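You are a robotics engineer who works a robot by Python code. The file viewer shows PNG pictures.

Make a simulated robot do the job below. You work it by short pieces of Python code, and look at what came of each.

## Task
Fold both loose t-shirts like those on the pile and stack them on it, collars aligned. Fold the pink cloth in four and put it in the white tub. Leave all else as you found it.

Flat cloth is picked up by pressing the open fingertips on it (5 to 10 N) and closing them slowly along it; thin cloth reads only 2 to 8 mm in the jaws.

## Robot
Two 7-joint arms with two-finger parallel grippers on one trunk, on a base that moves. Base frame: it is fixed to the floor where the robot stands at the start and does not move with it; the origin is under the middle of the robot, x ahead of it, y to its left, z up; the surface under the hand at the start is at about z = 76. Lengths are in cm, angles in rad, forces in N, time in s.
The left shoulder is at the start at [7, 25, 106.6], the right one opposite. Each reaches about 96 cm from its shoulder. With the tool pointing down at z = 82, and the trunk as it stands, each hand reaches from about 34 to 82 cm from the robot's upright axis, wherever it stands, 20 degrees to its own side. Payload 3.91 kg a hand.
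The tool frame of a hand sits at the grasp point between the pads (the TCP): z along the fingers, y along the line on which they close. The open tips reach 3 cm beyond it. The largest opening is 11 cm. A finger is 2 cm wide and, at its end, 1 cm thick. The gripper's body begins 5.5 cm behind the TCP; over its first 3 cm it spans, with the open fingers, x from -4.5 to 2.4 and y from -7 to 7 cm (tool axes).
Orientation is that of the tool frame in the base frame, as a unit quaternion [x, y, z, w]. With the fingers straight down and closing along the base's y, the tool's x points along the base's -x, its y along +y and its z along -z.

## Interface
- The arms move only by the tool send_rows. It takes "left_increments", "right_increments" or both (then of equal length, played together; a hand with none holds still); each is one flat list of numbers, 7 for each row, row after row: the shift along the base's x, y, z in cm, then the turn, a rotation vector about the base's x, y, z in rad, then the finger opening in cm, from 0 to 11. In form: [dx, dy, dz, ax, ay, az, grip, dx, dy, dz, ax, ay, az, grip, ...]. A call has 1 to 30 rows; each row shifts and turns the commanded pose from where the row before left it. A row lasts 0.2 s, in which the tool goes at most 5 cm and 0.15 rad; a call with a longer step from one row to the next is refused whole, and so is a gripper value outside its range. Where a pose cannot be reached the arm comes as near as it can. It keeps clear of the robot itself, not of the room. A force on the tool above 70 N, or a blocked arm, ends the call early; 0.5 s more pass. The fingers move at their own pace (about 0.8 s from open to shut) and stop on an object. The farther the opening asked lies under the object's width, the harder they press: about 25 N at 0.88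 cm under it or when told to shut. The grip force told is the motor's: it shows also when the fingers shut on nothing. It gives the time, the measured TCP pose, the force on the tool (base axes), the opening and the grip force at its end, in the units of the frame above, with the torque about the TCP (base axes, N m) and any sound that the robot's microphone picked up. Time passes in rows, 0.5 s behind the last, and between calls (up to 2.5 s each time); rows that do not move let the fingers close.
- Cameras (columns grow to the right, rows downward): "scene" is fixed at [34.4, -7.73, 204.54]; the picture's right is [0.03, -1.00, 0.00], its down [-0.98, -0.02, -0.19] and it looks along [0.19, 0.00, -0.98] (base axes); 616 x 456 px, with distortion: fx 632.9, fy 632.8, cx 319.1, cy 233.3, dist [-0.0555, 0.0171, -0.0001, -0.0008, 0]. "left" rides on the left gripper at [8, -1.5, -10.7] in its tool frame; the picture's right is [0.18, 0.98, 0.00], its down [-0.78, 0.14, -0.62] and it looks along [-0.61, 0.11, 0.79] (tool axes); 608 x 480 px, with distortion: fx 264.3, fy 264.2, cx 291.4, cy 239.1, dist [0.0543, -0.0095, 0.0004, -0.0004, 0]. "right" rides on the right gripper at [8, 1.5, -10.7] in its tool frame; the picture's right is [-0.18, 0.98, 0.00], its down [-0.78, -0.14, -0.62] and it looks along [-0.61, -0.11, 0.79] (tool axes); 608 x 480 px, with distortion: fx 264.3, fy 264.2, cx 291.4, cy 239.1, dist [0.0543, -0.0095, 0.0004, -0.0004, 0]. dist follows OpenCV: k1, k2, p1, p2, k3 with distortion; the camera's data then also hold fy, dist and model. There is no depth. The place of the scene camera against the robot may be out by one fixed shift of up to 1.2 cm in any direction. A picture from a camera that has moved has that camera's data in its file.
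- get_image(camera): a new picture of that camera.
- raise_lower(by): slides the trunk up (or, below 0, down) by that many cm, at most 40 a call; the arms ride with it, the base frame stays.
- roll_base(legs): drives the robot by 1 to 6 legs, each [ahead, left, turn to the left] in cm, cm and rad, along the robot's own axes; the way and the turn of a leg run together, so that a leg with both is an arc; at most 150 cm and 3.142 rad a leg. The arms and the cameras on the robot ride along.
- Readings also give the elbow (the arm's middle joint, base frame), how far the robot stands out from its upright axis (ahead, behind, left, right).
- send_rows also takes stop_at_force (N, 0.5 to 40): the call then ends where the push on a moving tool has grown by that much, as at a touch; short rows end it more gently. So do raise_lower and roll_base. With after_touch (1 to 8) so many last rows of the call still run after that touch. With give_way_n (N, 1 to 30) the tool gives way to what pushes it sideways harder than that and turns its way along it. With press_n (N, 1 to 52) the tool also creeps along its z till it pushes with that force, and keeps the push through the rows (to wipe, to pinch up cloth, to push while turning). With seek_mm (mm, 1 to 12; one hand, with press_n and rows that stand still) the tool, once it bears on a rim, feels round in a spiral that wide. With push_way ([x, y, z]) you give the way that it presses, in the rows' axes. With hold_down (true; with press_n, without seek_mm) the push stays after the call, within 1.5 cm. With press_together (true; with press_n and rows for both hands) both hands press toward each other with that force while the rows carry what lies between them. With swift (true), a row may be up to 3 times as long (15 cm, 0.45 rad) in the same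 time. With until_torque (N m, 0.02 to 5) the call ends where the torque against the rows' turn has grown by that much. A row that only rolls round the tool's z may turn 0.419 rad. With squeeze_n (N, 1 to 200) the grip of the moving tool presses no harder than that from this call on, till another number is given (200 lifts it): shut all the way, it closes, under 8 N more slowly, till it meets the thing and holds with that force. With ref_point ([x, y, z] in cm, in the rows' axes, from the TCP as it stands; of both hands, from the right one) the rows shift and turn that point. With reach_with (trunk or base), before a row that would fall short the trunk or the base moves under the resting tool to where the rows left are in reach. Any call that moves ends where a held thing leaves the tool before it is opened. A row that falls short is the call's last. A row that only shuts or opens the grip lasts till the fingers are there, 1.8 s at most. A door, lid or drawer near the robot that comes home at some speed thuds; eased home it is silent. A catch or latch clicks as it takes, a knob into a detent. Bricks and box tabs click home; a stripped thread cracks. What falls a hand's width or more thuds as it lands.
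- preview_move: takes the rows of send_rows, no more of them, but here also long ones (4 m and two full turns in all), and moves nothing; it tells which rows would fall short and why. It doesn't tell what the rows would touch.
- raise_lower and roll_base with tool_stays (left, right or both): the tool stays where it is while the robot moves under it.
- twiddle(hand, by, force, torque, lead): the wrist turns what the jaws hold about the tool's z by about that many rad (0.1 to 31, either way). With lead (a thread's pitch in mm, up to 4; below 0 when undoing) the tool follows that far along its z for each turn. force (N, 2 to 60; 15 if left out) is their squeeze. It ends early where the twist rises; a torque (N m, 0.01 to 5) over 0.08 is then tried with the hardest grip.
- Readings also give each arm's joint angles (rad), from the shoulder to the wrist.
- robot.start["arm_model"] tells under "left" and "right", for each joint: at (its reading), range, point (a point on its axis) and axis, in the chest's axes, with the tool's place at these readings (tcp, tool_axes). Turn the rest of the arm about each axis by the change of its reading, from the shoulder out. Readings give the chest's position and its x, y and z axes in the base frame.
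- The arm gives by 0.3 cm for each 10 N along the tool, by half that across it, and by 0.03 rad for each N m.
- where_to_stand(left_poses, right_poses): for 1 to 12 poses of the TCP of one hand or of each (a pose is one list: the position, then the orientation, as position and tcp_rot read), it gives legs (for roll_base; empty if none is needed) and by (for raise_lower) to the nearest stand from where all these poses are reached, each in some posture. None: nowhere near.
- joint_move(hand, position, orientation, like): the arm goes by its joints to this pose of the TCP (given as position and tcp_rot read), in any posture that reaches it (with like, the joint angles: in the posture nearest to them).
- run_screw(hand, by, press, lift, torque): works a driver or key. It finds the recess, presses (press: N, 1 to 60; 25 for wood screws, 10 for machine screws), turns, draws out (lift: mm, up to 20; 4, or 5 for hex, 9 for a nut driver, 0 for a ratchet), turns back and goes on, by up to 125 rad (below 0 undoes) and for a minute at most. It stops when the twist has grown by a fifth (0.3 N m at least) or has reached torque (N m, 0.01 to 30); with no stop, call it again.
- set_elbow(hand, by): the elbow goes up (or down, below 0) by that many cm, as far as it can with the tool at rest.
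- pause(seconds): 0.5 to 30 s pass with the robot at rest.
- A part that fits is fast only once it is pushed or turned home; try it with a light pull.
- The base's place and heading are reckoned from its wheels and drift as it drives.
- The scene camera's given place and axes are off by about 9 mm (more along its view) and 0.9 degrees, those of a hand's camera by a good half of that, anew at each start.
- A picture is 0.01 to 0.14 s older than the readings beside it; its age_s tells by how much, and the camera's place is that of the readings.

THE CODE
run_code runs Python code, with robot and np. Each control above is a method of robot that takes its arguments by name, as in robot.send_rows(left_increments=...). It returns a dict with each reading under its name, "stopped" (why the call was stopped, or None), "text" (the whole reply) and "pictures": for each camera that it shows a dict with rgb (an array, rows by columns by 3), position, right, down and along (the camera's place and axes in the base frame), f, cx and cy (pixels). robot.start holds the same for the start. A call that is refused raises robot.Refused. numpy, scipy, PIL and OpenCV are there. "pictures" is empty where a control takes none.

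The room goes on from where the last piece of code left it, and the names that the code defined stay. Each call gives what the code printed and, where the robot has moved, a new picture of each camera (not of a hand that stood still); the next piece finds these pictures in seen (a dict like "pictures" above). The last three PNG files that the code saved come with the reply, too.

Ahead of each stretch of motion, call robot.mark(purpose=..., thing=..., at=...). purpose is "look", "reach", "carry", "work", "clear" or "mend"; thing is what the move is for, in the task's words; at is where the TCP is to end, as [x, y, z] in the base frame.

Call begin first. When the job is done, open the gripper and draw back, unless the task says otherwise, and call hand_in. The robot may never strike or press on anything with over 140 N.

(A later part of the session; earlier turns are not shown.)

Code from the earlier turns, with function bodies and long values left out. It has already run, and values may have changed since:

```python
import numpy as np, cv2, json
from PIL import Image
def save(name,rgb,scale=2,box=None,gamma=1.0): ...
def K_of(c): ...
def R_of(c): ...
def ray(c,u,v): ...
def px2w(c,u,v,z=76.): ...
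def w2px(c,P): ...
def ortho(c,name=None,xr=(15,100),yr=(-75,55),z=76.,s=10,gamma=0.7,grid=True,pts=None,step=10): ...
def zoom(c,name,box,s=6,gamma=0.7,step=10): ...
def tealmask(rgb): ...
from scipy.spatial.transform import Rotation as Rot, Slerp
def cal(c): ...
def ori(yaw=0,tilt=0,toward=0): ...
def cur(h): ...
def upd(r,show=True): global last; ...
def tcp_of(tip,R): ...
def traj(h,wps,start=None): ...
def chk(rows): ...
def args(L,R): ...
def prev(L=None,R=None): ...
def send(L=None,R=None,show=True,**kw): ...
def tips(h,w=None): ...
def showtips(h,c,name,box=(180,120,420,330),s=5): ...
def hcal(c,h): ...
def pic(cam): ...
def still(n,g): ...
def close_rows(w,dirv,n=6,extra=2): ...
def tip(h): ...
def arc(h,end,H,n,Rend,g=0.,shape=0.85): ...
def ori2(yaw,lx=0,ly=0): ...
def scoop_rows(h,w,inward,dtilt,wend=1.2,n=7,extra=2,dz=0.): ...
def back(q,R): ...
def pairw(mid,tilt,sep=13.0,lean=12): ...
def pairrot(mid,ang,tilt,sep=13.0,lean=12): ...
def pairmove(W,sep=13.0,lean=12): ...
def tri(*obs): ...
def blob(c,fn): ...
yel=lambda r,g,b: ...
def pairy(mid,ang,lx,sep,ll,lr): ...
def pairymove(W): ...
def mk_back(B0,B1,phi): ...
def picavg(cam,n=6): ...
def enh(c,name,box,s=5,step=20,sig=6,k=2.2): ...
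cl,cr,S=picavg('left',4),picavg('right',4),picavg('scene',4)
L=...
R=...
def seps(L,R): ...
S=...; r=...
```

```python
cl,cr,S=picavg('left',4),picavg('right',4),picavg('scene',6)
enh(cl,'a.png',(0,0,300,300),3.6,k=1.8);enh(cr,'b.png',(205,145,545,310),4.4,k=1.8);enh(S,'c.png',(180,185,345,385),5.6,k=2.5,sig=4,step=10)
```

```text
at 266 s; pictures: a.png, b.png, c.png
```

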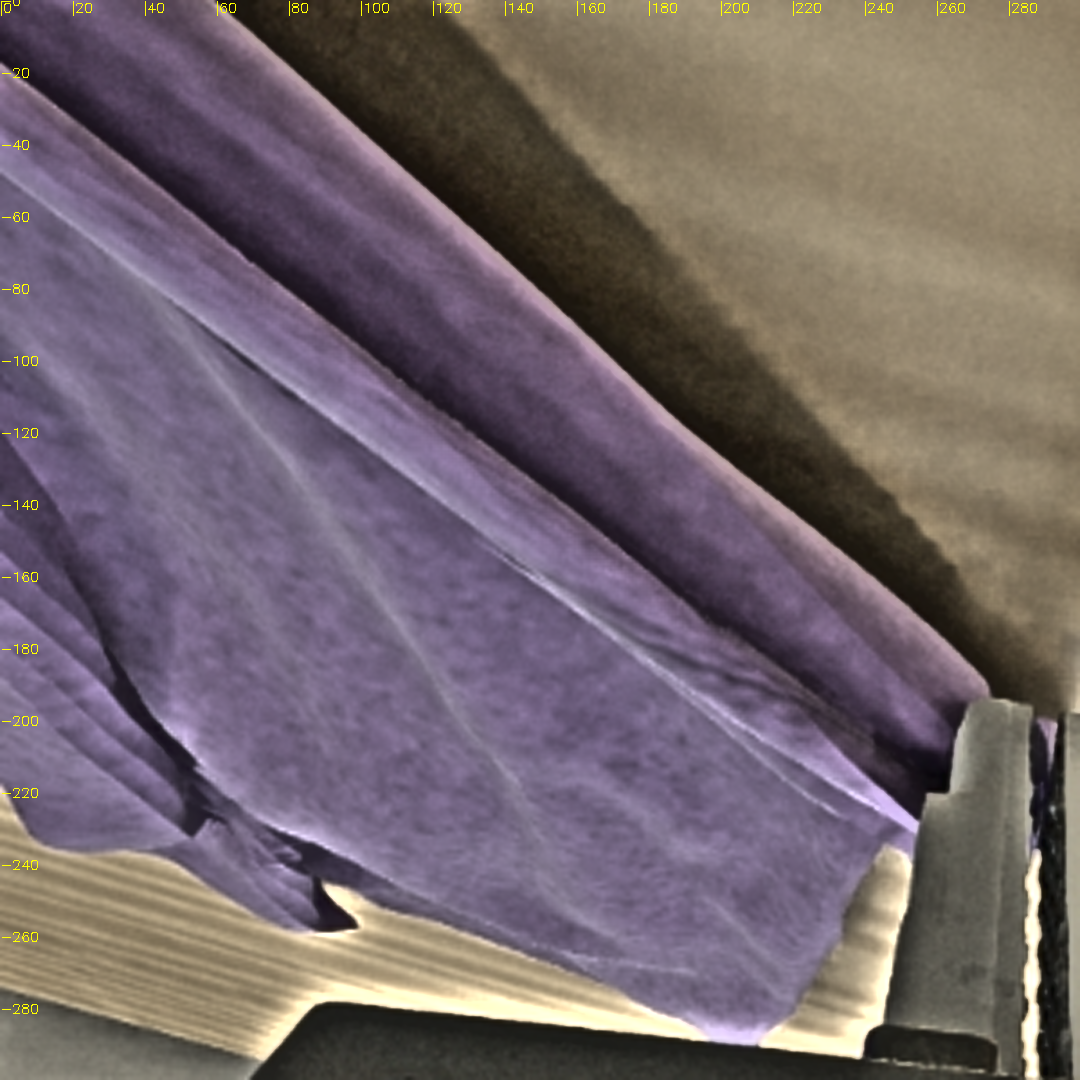

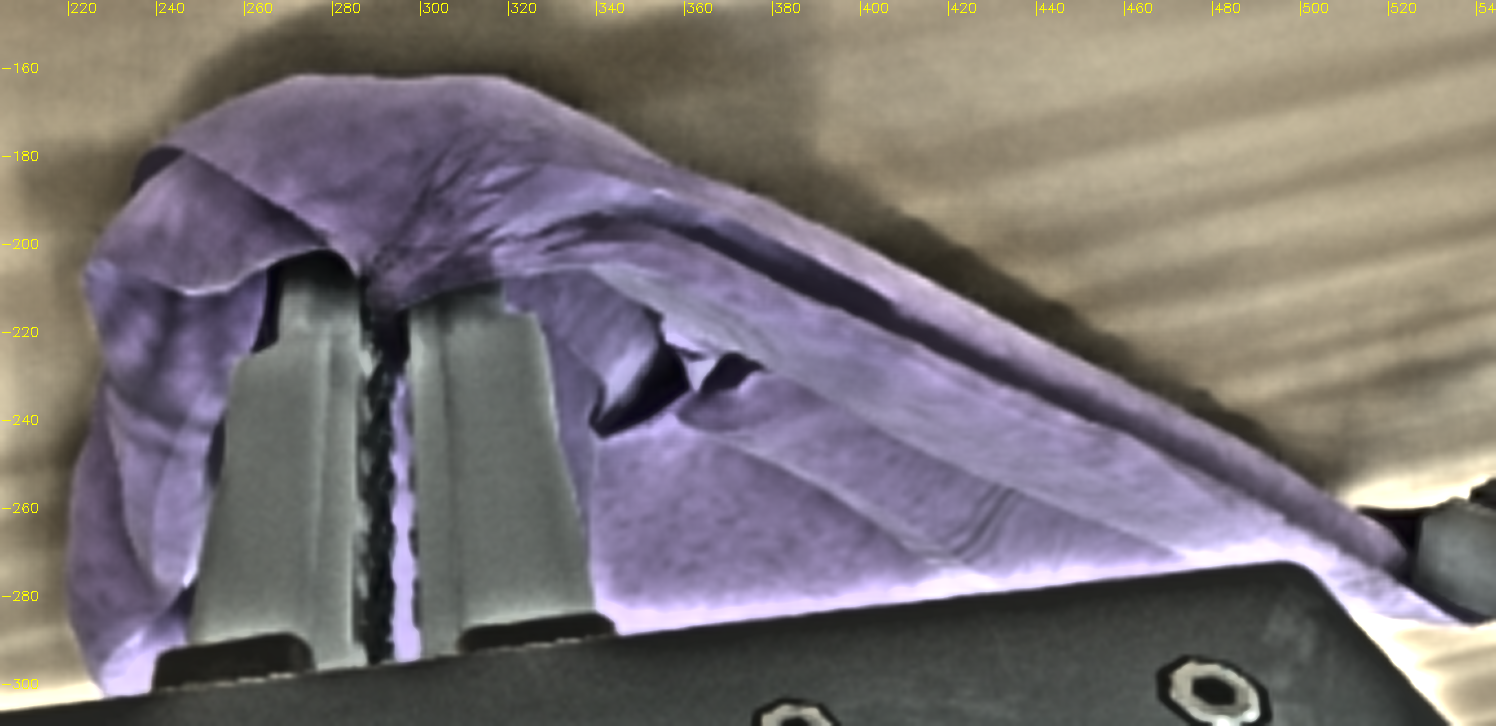

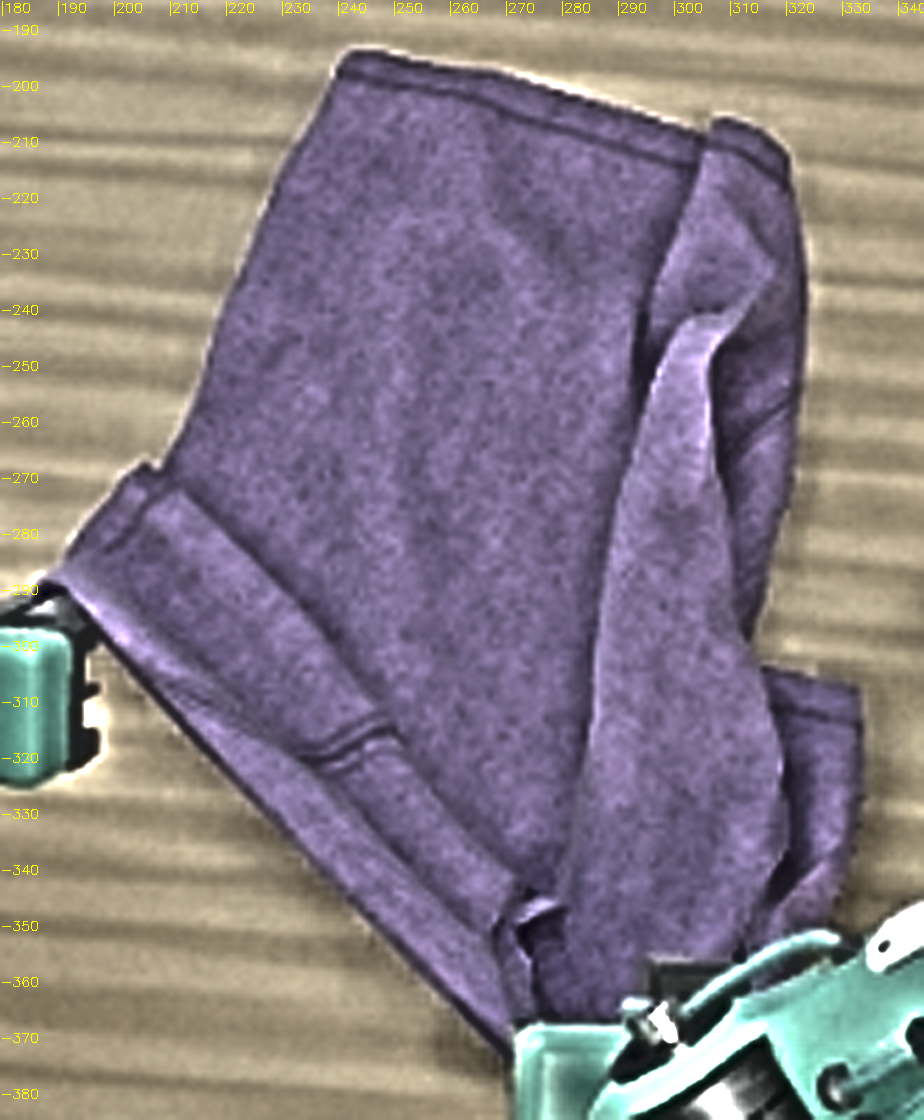

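```python
robot.mark(purpose="reach",thing="purple t-shirt, right cuff",at=[44,-11.5,79])
R=traj('right',[(2,(32,-4.5,78.8),None,0),(3,(32,-4.5,78.8),None,2.2),(5,(33.5,-8,87),ori2(25,-5,10),3.5)])
r=prev(None,R); r=send(None,R)
cr,S=picavg('right',4),picavg('scene',4)
enh(cr,'b.png',(200,40,560,300),4,k=1.6)
```

```text
[(np.float64(2.83), np.float64(0.089), 10)]
every row is in reach
t 269.4 stopped: None
  left tcp [45.66 17.74 81.34] tip [46.58 17.12 78.55] F [-0.2, -0.1, -0.6] w 0.31 gf 25.1 elb [34.8, 56.52, 110.69]
  right tcp [33.87 -8.73 89.8 ] tip [33.6  -8.21 86.86] F [0.1, 1.2, -0.3] w 3.55 gf 0.0 elb [41.21, -44.6, 125.2]
at 269 s; pictures: scene, right, b.png
```

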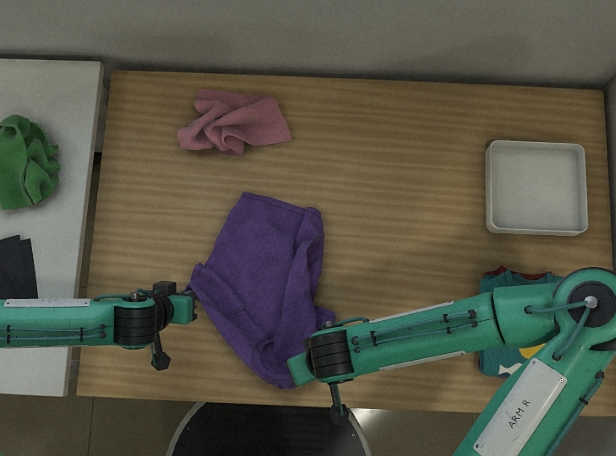

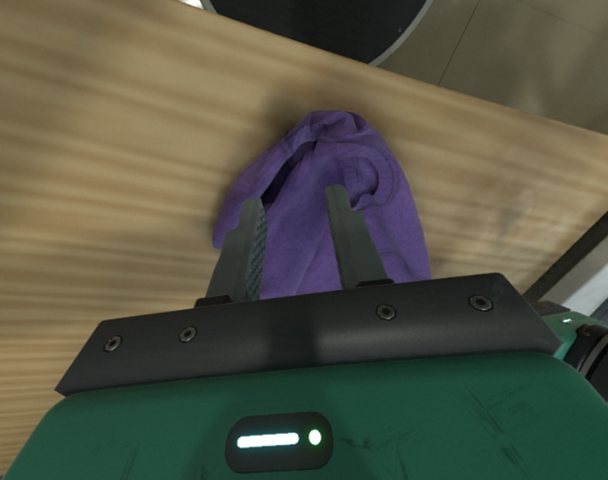

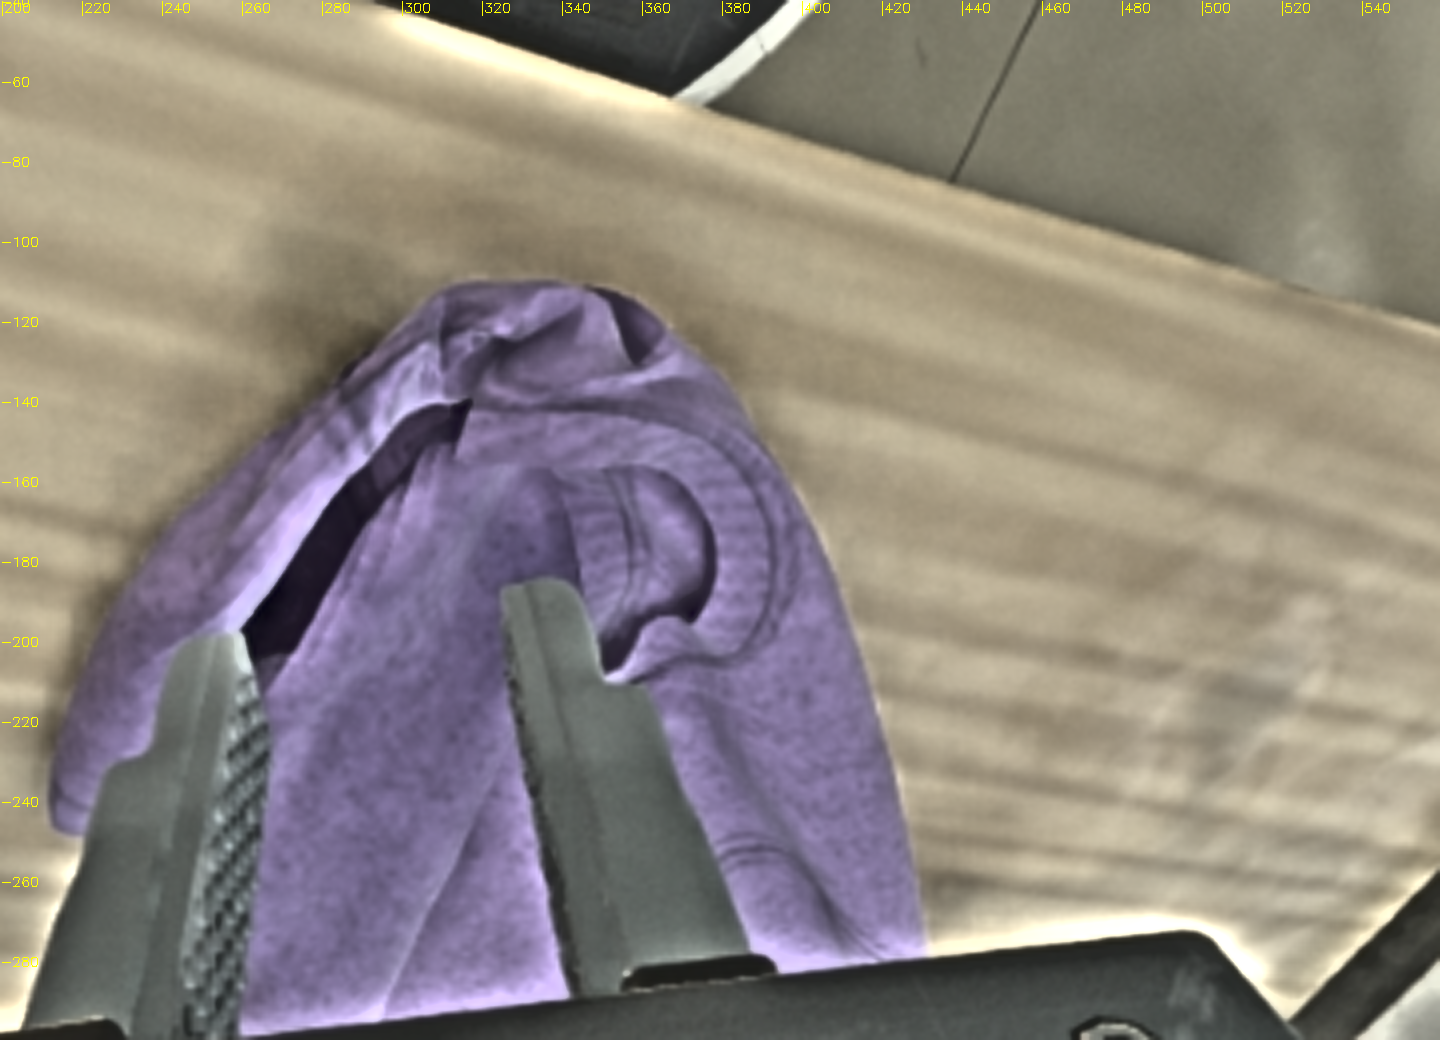

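```python
enh(S,'c.png',(180,250,345,395),7,k=2.2,sig=4,step=10)
a=ortho(dict(cr,rgb=cr['rgb'].astype(np.uint8)),'o.png',s=32,xr=(24,52),yr=(-16,16),z=77.5,step=2,gamma=.5)
```

```text
at 269 s; pictures: c.png, o.png
```

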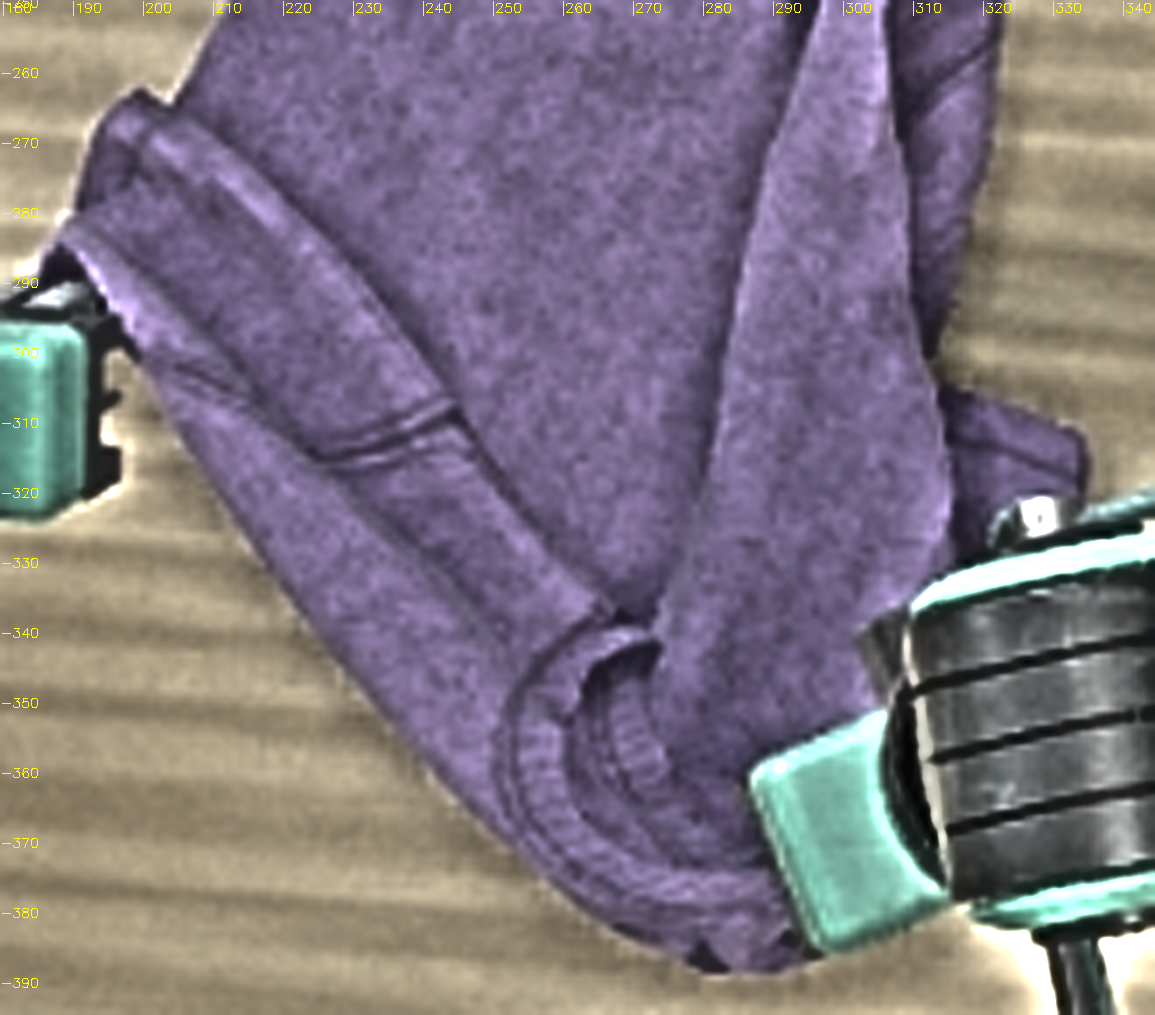

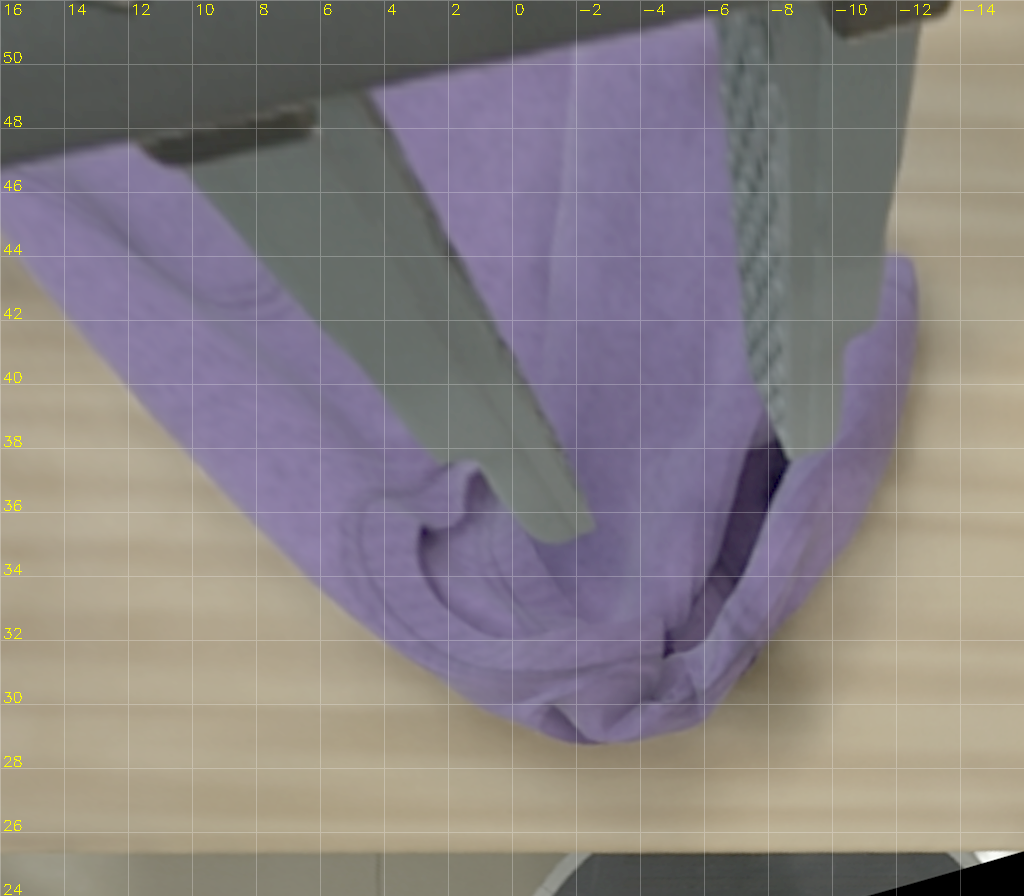

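```python
crA,SA=cr,S
R=traj('right',[(6,(37.3,1.6,82),ori2(37,0,0),3.2)])
r=prev(None,R)
robot.mark(purpose="reach",thing="purple t-shirt, left collar tip",at=[37.3,1.6,80.4])
r=send(None,R)
cr=picavg('right',4)
enh(cr,'b.png',(200,40,460,260),5,k=1.6)
enh(crA,'a.png',(300,130,430,270),7,k=1.6,step=10)
```

```text
[(np.float64(1.98), np.float64(0.048), 6)]
every row is in reach
t 271.6 stopped: None
  left tcp [45.66 17.81 81.33] tip [46.58 17.19 78.54] F [-0.6, -0.2, -0.1] w 0.31 gf 24.9 elb [34.8, 56.52, 110.69]
  right tcp [37.23  1.62 85.02] tip [37.25  1.61 82.02] F [0.4, 0.7, -0.4] w 3.24 gf 0.2 elb [47.78, -28.29, 123.12]
at 272 s; pictures: scene, right, b.png, a.png
```

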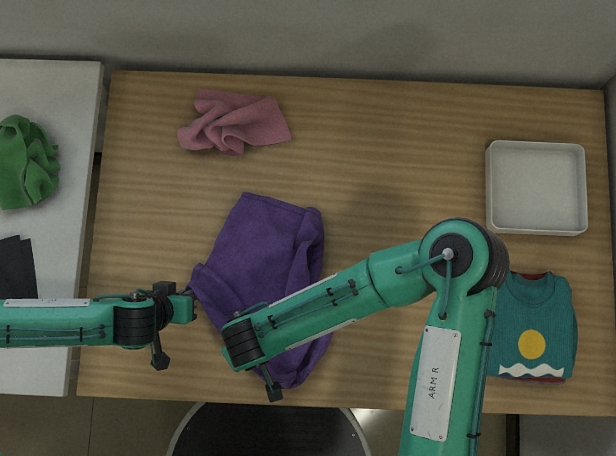

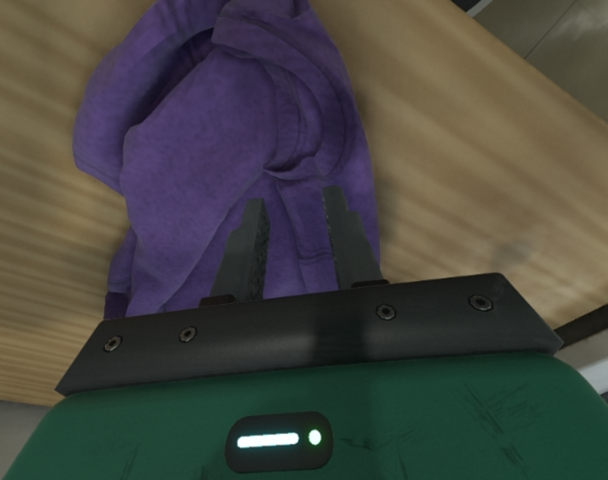

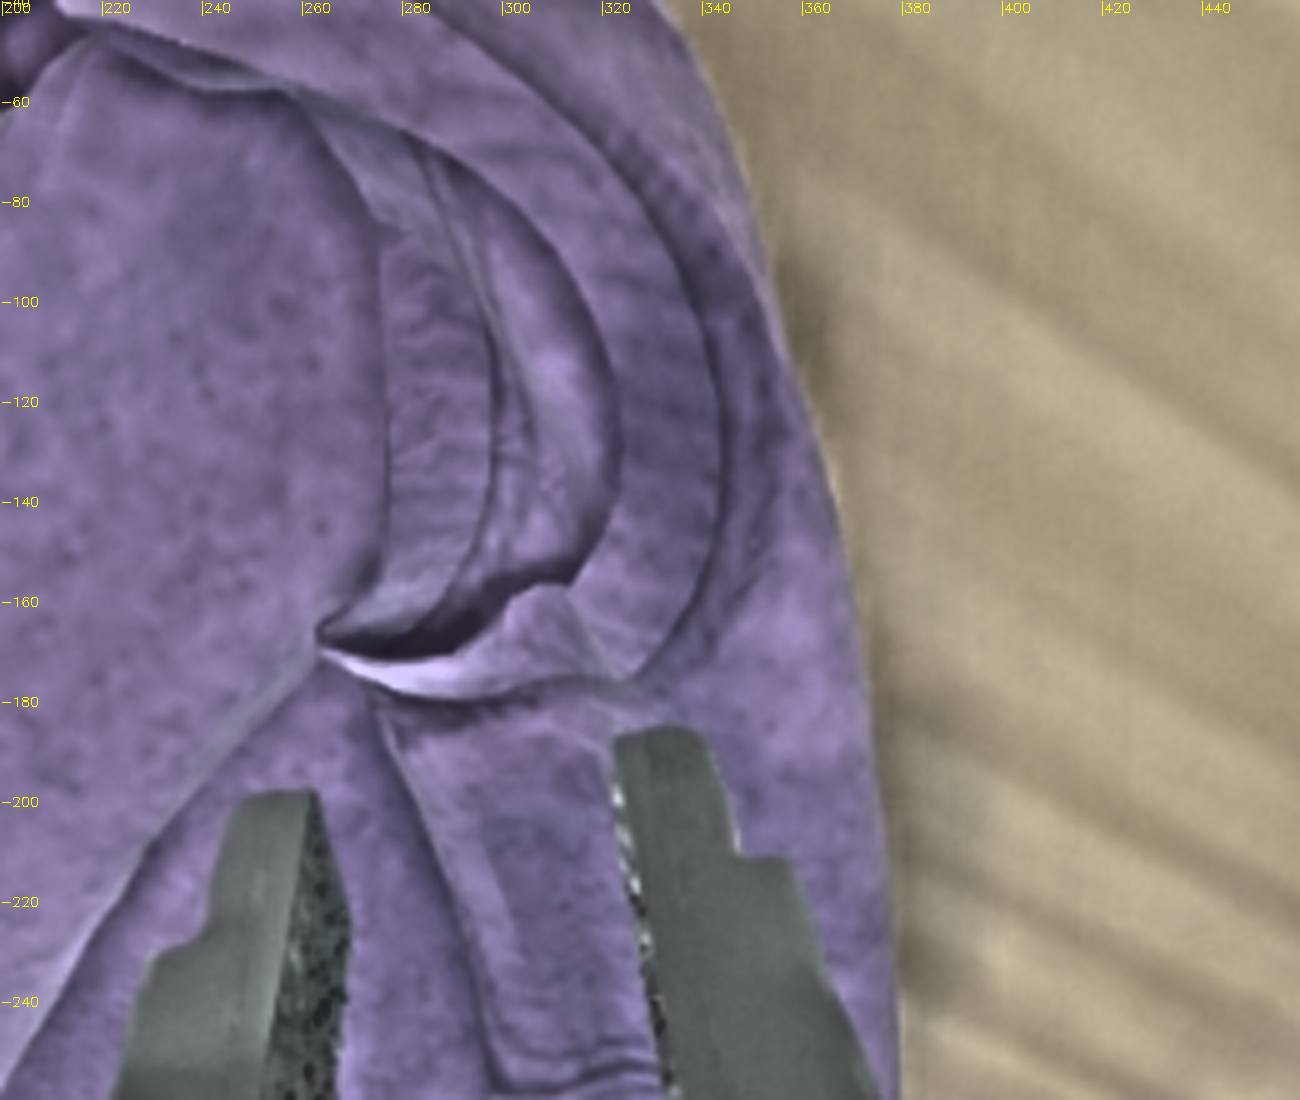

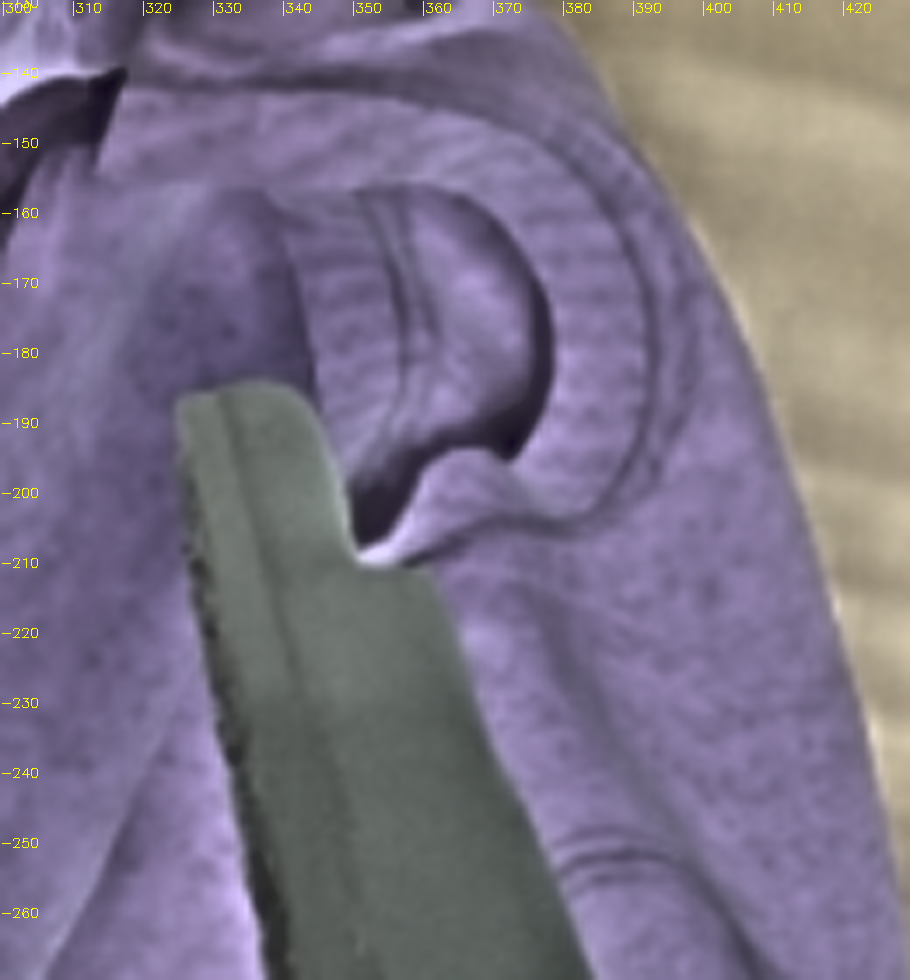

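```python
print('notch',tri((cr,313,157),(crA,372,195)))
print('tip',tri((cr,263,167),(SA,273.5,341)))
print('rib top',tri((cr,288,171),(crA,355,208)))
print('seam corner',tri((cr,325,176),(crA,381,205),(SA,254,345)))
print('back rib seam',tri((cr,298,130),(crA,357,180)))
print('L shoulder pt',tri((cr,299,254),(SA,244,308)))
print('R collar',tri((cr,211,42),(crA,313,155)))
print('R cuff',tri((cr,76,167),(SA,334,312),(crA,213,247)))
print('R shoulder seam',tri((cr,172,5),(crA,288,146)), px2w(crA,288,146,79),px2w(crA,288,146,80))
```

```text
notch (array([35.1,  1.8, 78.9]), [0.01, 0.01])
tip (array([38.1, -0.6, 76.6]), [0.01, 0.01])
rib top (array([36.8,  0.9, 78.5]), [0.03, 0.03])
seam corner (array([36.6,  3.5, 78. ]), [0.39, 0.47, 0.75])
back rib seam (array([34.3,  0.4, 77.6]), [0.03, 0.03])
L shoulder pt (array([44.4,  5.7, 76.9]), [0.08, 0.08])
R collar (array([32.2, -5.4, 79.7]), [0.01, 0.01])
R cuff (array([ 44.3, -12.5,  77. ]), [0.1, 0.07, 0.04])
R shoulder seam (array([31.9, -7.5, 79.1]), [0.11, 0.11]) [32.08317472 -7.49905805 79.        ] [31.84271852 -7.74685672 80.        ]
at 272 s; pictures: none, as the robot has not moved
```

```python
R=traj('right',[(9,(36.3,1.4,80),ori2(-38,0,0),3.0),(3,(36.3,1.4,77.55),None,3.0)])
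r=prev(None,R)
r=send(None,R)
robot.mark(purpose="work",thing="purple t-shirt, turn the left shoulder back",at=[29,9,82])
r=send(None,close_rows(3.0,(0,0,0),n=4))
if r['right_width']>0.1:
    R=traj('right',[(6,(33,5,85),ori2(-30,3,0),0)])
    r=prev(None,R); r=send(None,R)
cl,cr=pic('left'),pic('right')
```

```text
[(np.float64(0.98), np.float64(0.146), 12)]
every row is in reach
t 274.4 stopped: None
  left tcp [45.66 17.8  81.34] tip [46.58 17.18 78.55] F [-0.3, -0.1, -0.1] w 0.31 gf 24.7 elb [34.8, 56.52, 110.69]
  right tcp [36.33  1.27 80.52] tip [36.32  1.28 77.52] F [0.4, 0.5, -0.4] w 2.95 gf 0.0 elb [47.6, -30.19, 115.6]
t 276.9 stopped: None
  left tcp [45.66 17.81 81.33] tip [46.58 17.19 78.54] F [-0.4, -0.3, -0.2] w 0.31 gf 25.2 elb [34.8, 56.52, 110.69]
  right tcp [36.36  1.3  80.59] tip [36.36  1.29 77.59] F [0.3, 1.1, -0.4] w 0.19 gf 25.1 elb [47.61, -30.11, 115.7]
[(np.float64(1.5), np.float64(0.025), 6)]
every row is in reach
t 278.6 stopped: None
  left tcp [45.66 17.82 81.33] tip [46.58 17.2  78.54] F [-0.5, -0.3, -0.3] w 0.31 gf 25.2 elb [34.8, 56.52, 110.69]
  right tcp [32.79  5.08 88.  ] tip [32.95  5.09 85.  ] F [0.6, 0.9, -0.5] w 0.17 gf 25.1 elb [48.28, -25.4, 120.19]
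at 279 s; pictures: scene, right
```

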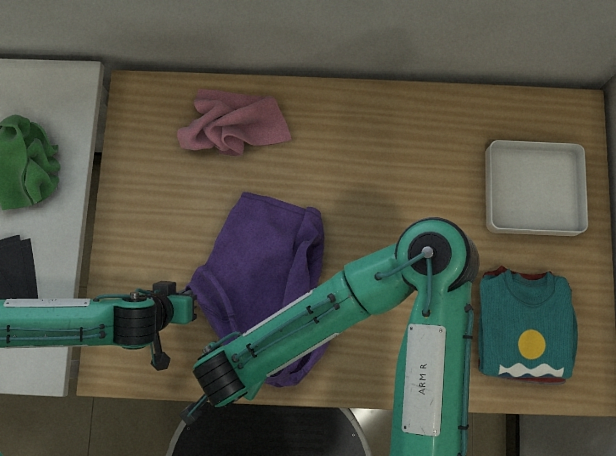

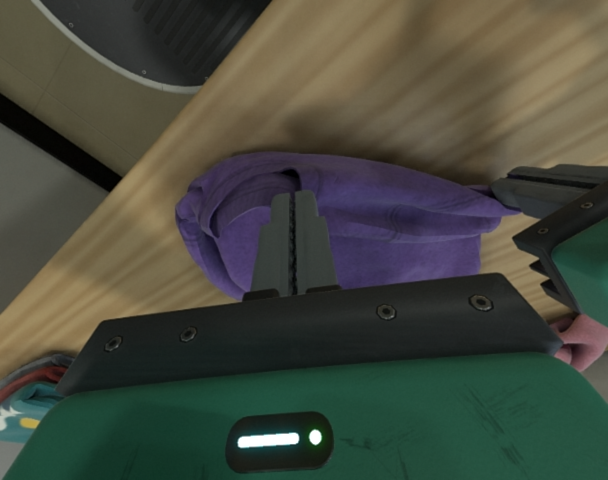

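```python
cr,S,cl=picavg('right',3),picavg('scene',4),picavg('left',3)
enh(cr,'b.png',(160,130,540,310),4,k=1.6)
enh(S,'c.png',(180,250,300,380),7,k=2.2,sig=4,step=10)
enh(cl,'a.png',(0,0,320,300),3.2,k=1.6)
```

```text
at 279 s; pictures: b.png, c.png, a.png
```

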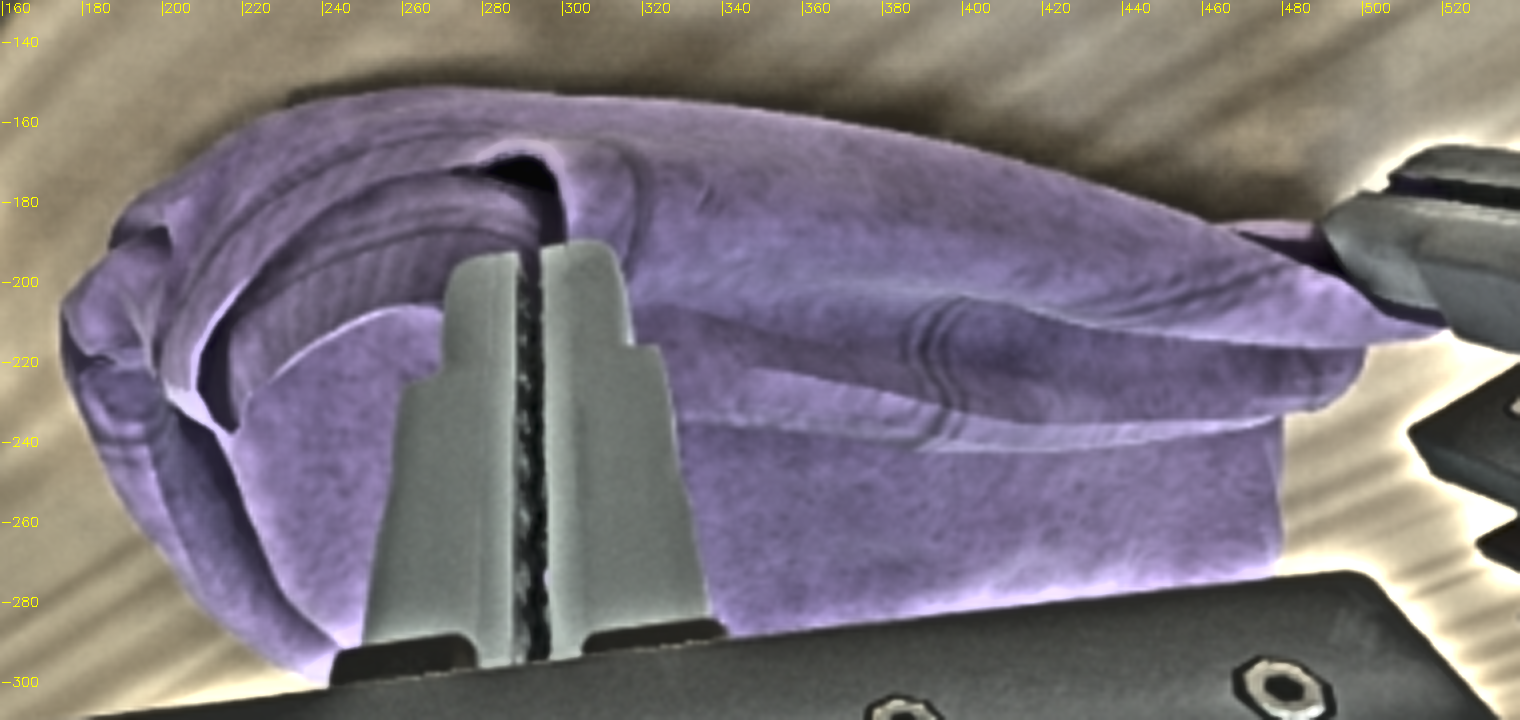

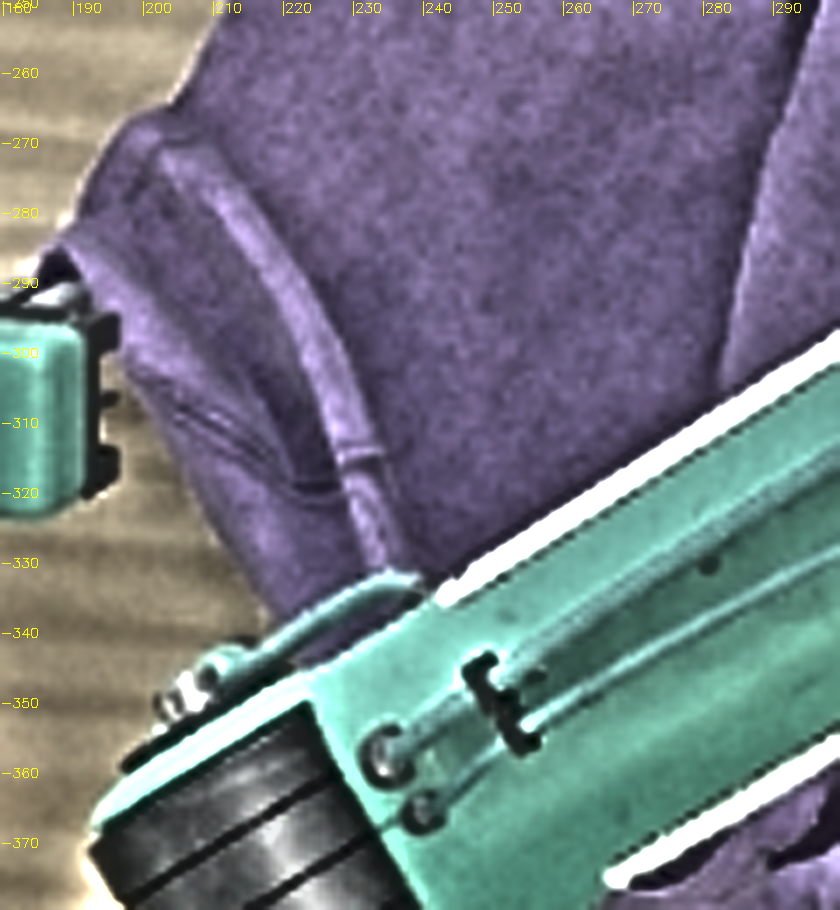

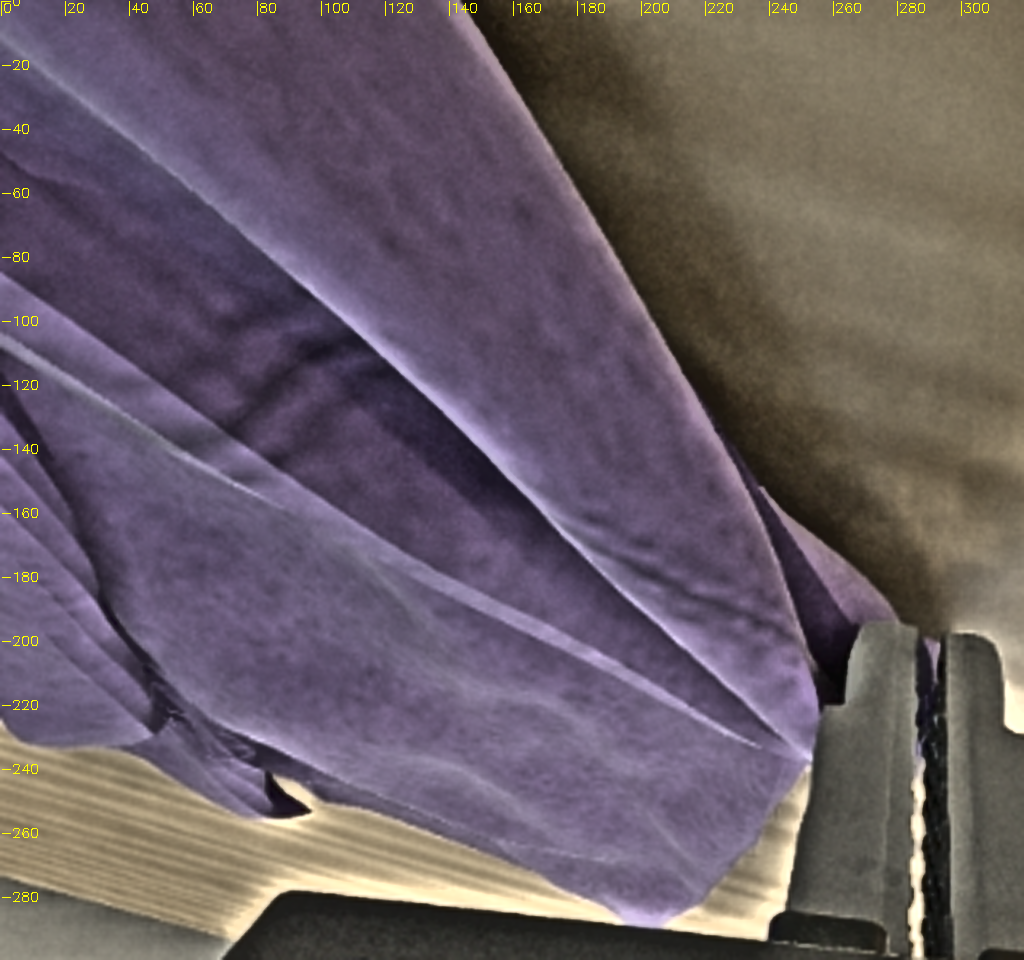

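```python
print(tri((cr,392,242),(cl,72,151),(S,234,314)))
R=traj('right',[(4,(29.5,8.5,83),ori2(-25,5,0),0),(3,(28,10,78.6),ori2(-20,8,0),0)])
L=traj('left',[(7,(45.5,21,78.2),None,0)])
r=prev(L,R)
if 'every row is in reach' in r['text']:
    r=send(L,R)
    cr,S,cl=picavg('right',3),picavg('scene',4),picavg('left',3)
    enh(cr,'b.png',(120,100,560,310),3.4,k=1.6)
```

```text
(array([43.2,  7.4, 81.2]), [0.26, 0.21, 0.45])
[(np.float64(0.57), np.float64(0.0), 7), (np.float64(1.91), np.float64(0.034), 7)]
every row is in reach
t 281.5 stopped: None
  left tcp [44.58 21.38 80.92] tip [45.5  20.76 78.13] F [-0.8, -0.5, -0.5] w 0.31 gf 25.2 elb [31.71, 59.2, 111.61]
  right tcp [27.62  9.95 81.54] tip [28.02  9.95 78.57] F [1.1, 0.9, -0.4] w 0.17 gf 25.0 elb [47.62, -16.21, 113.59]
at 282 s; pictures: scene, right, left, b.png
```

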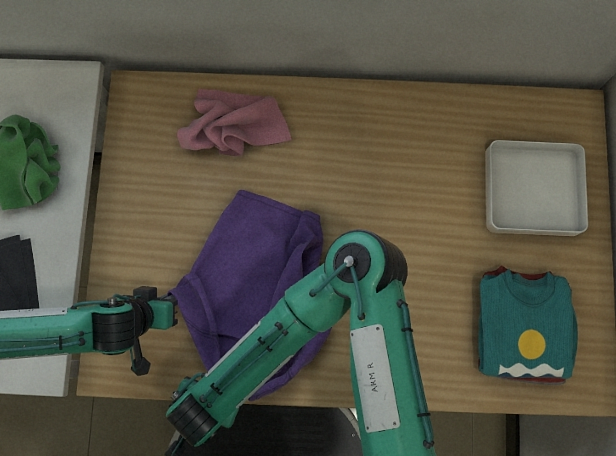

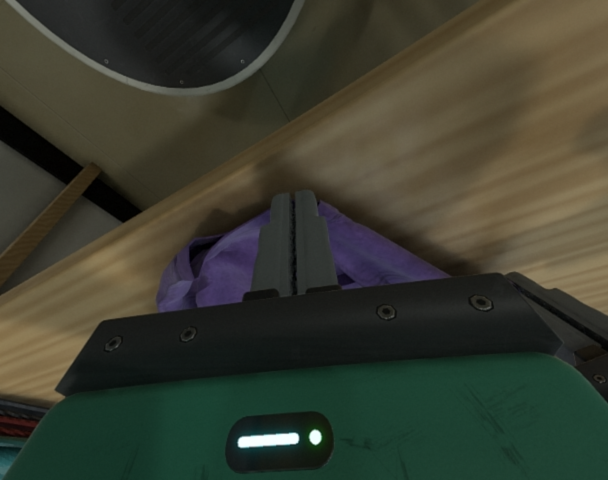

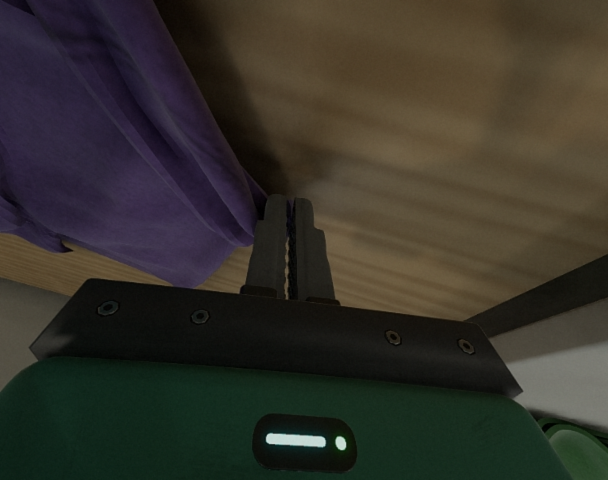

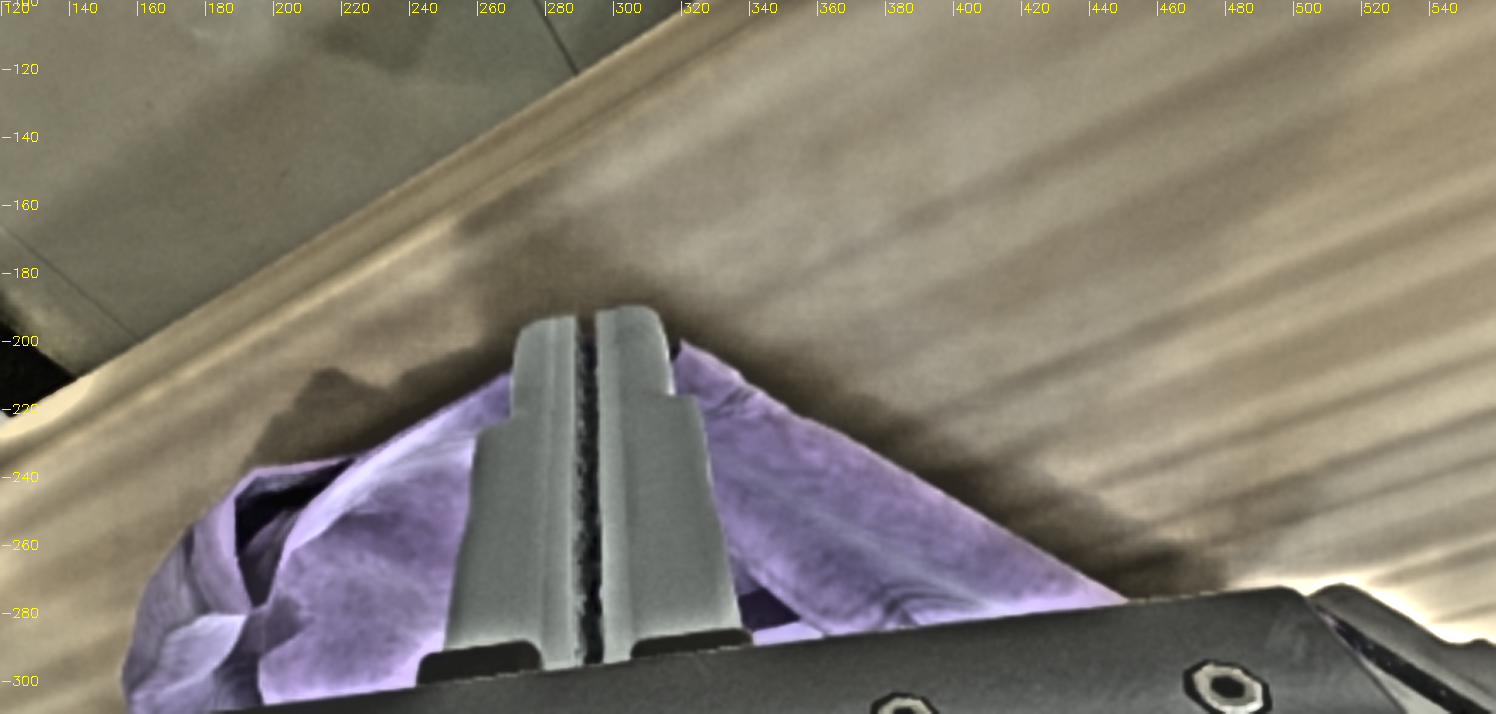

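```python
enh(S,'c.png',(160,255,280,385),7,k=2.2,sig=4,step=10)
enh(cl,'a.png',(0,0,320,300),3.2,k=1.6)
```

```text
at 282 s; pictures: c.png, a.png
```

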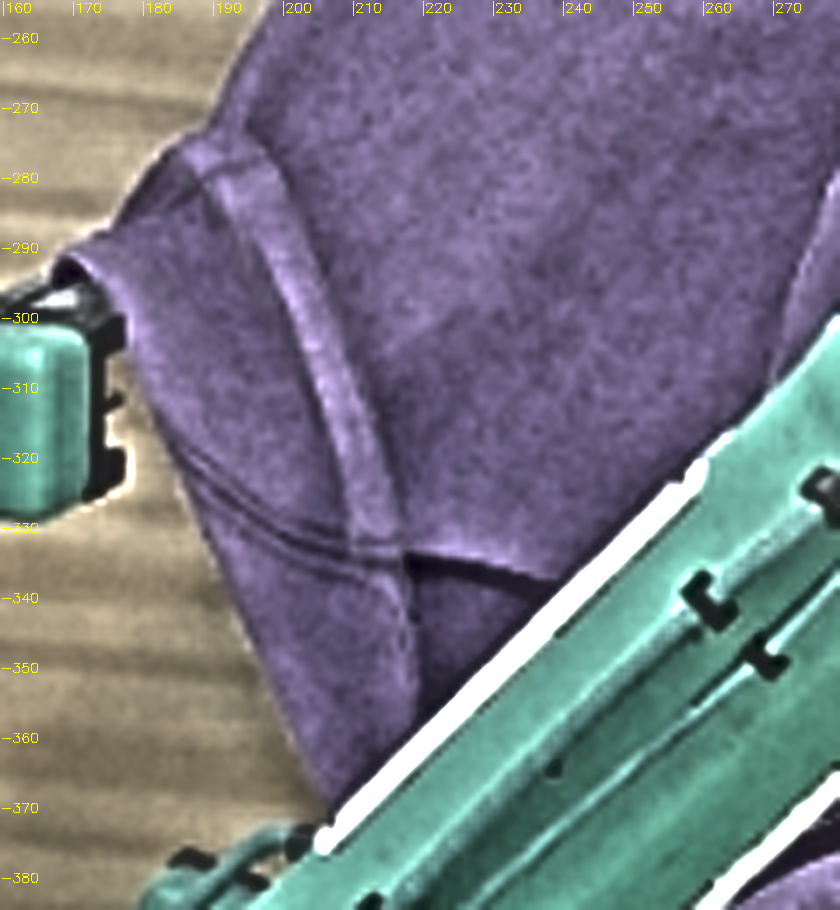

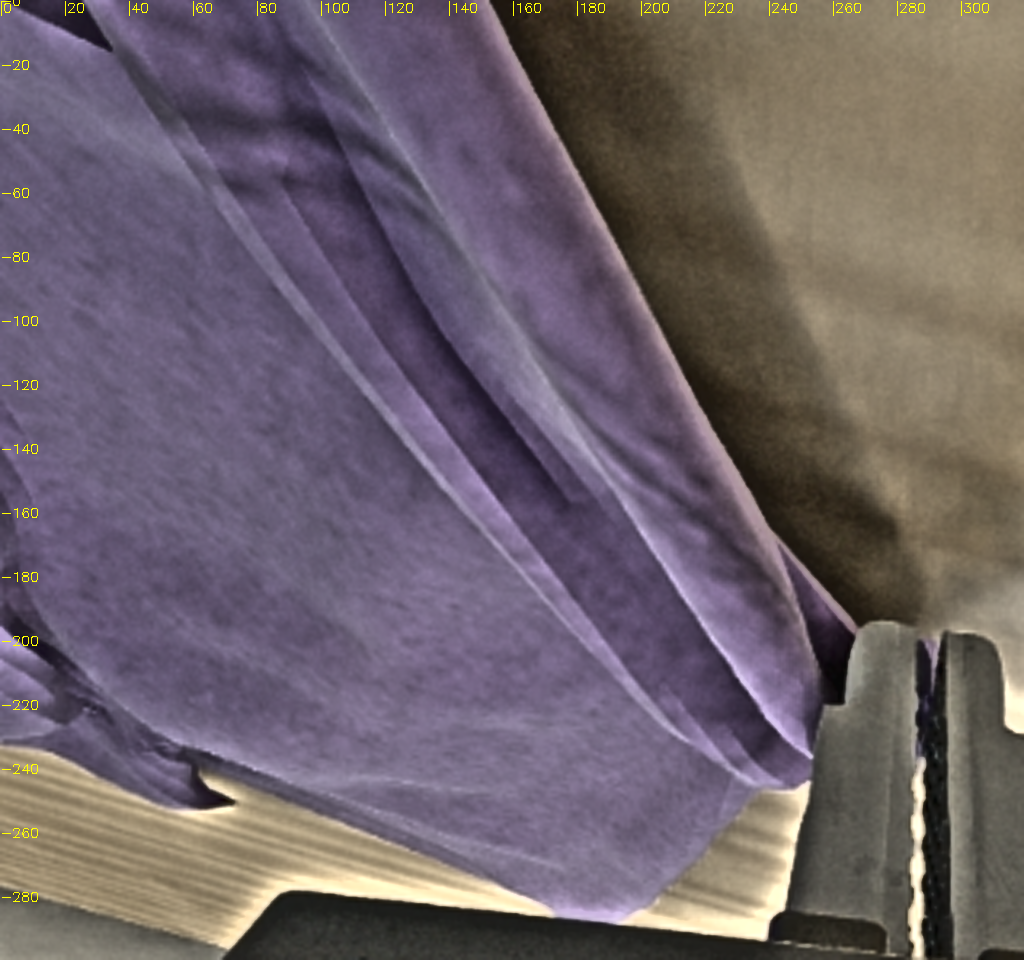

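```python
print('shoulder pt',tri((S,216,333),(cl,60,46)))
print('cuff top',tri((S,196,277),(cl,213,232)))
print('seam mid',tri((S,200,331),(cl,122,55)),tri((S,187,321),(cl,200,165)))
for z in (77,78,79,80): print(z,px2w(cl,110,112,z).round(1),px2w(S,212,320,z).round(1))
```

```text
shoulder pt (array([39.2, 10.7, 78.2]), [0.04, 0.04])
cuff top (array([50.1, 15.5, 78.2]), [0.08, 0.08])
seam mid (array([39.1, 13.7, 78.4]), [0.39, 0.39]) (array([41.5, 16.6, 80. ]), [0.36, 0.36])
77 [42.7 10.2 77. ] [41.8 11.9 77. ]
78 [41.9 11.3 78. ] [41.7 11.7 78. ]
79 [41.  12.3 79. ] [41.7 11.6 79. ]
80 [40.2 13.4 80. ] [41.7 11.4 80. ]
at 282 s; pictures: none, as the robot has not moved
```

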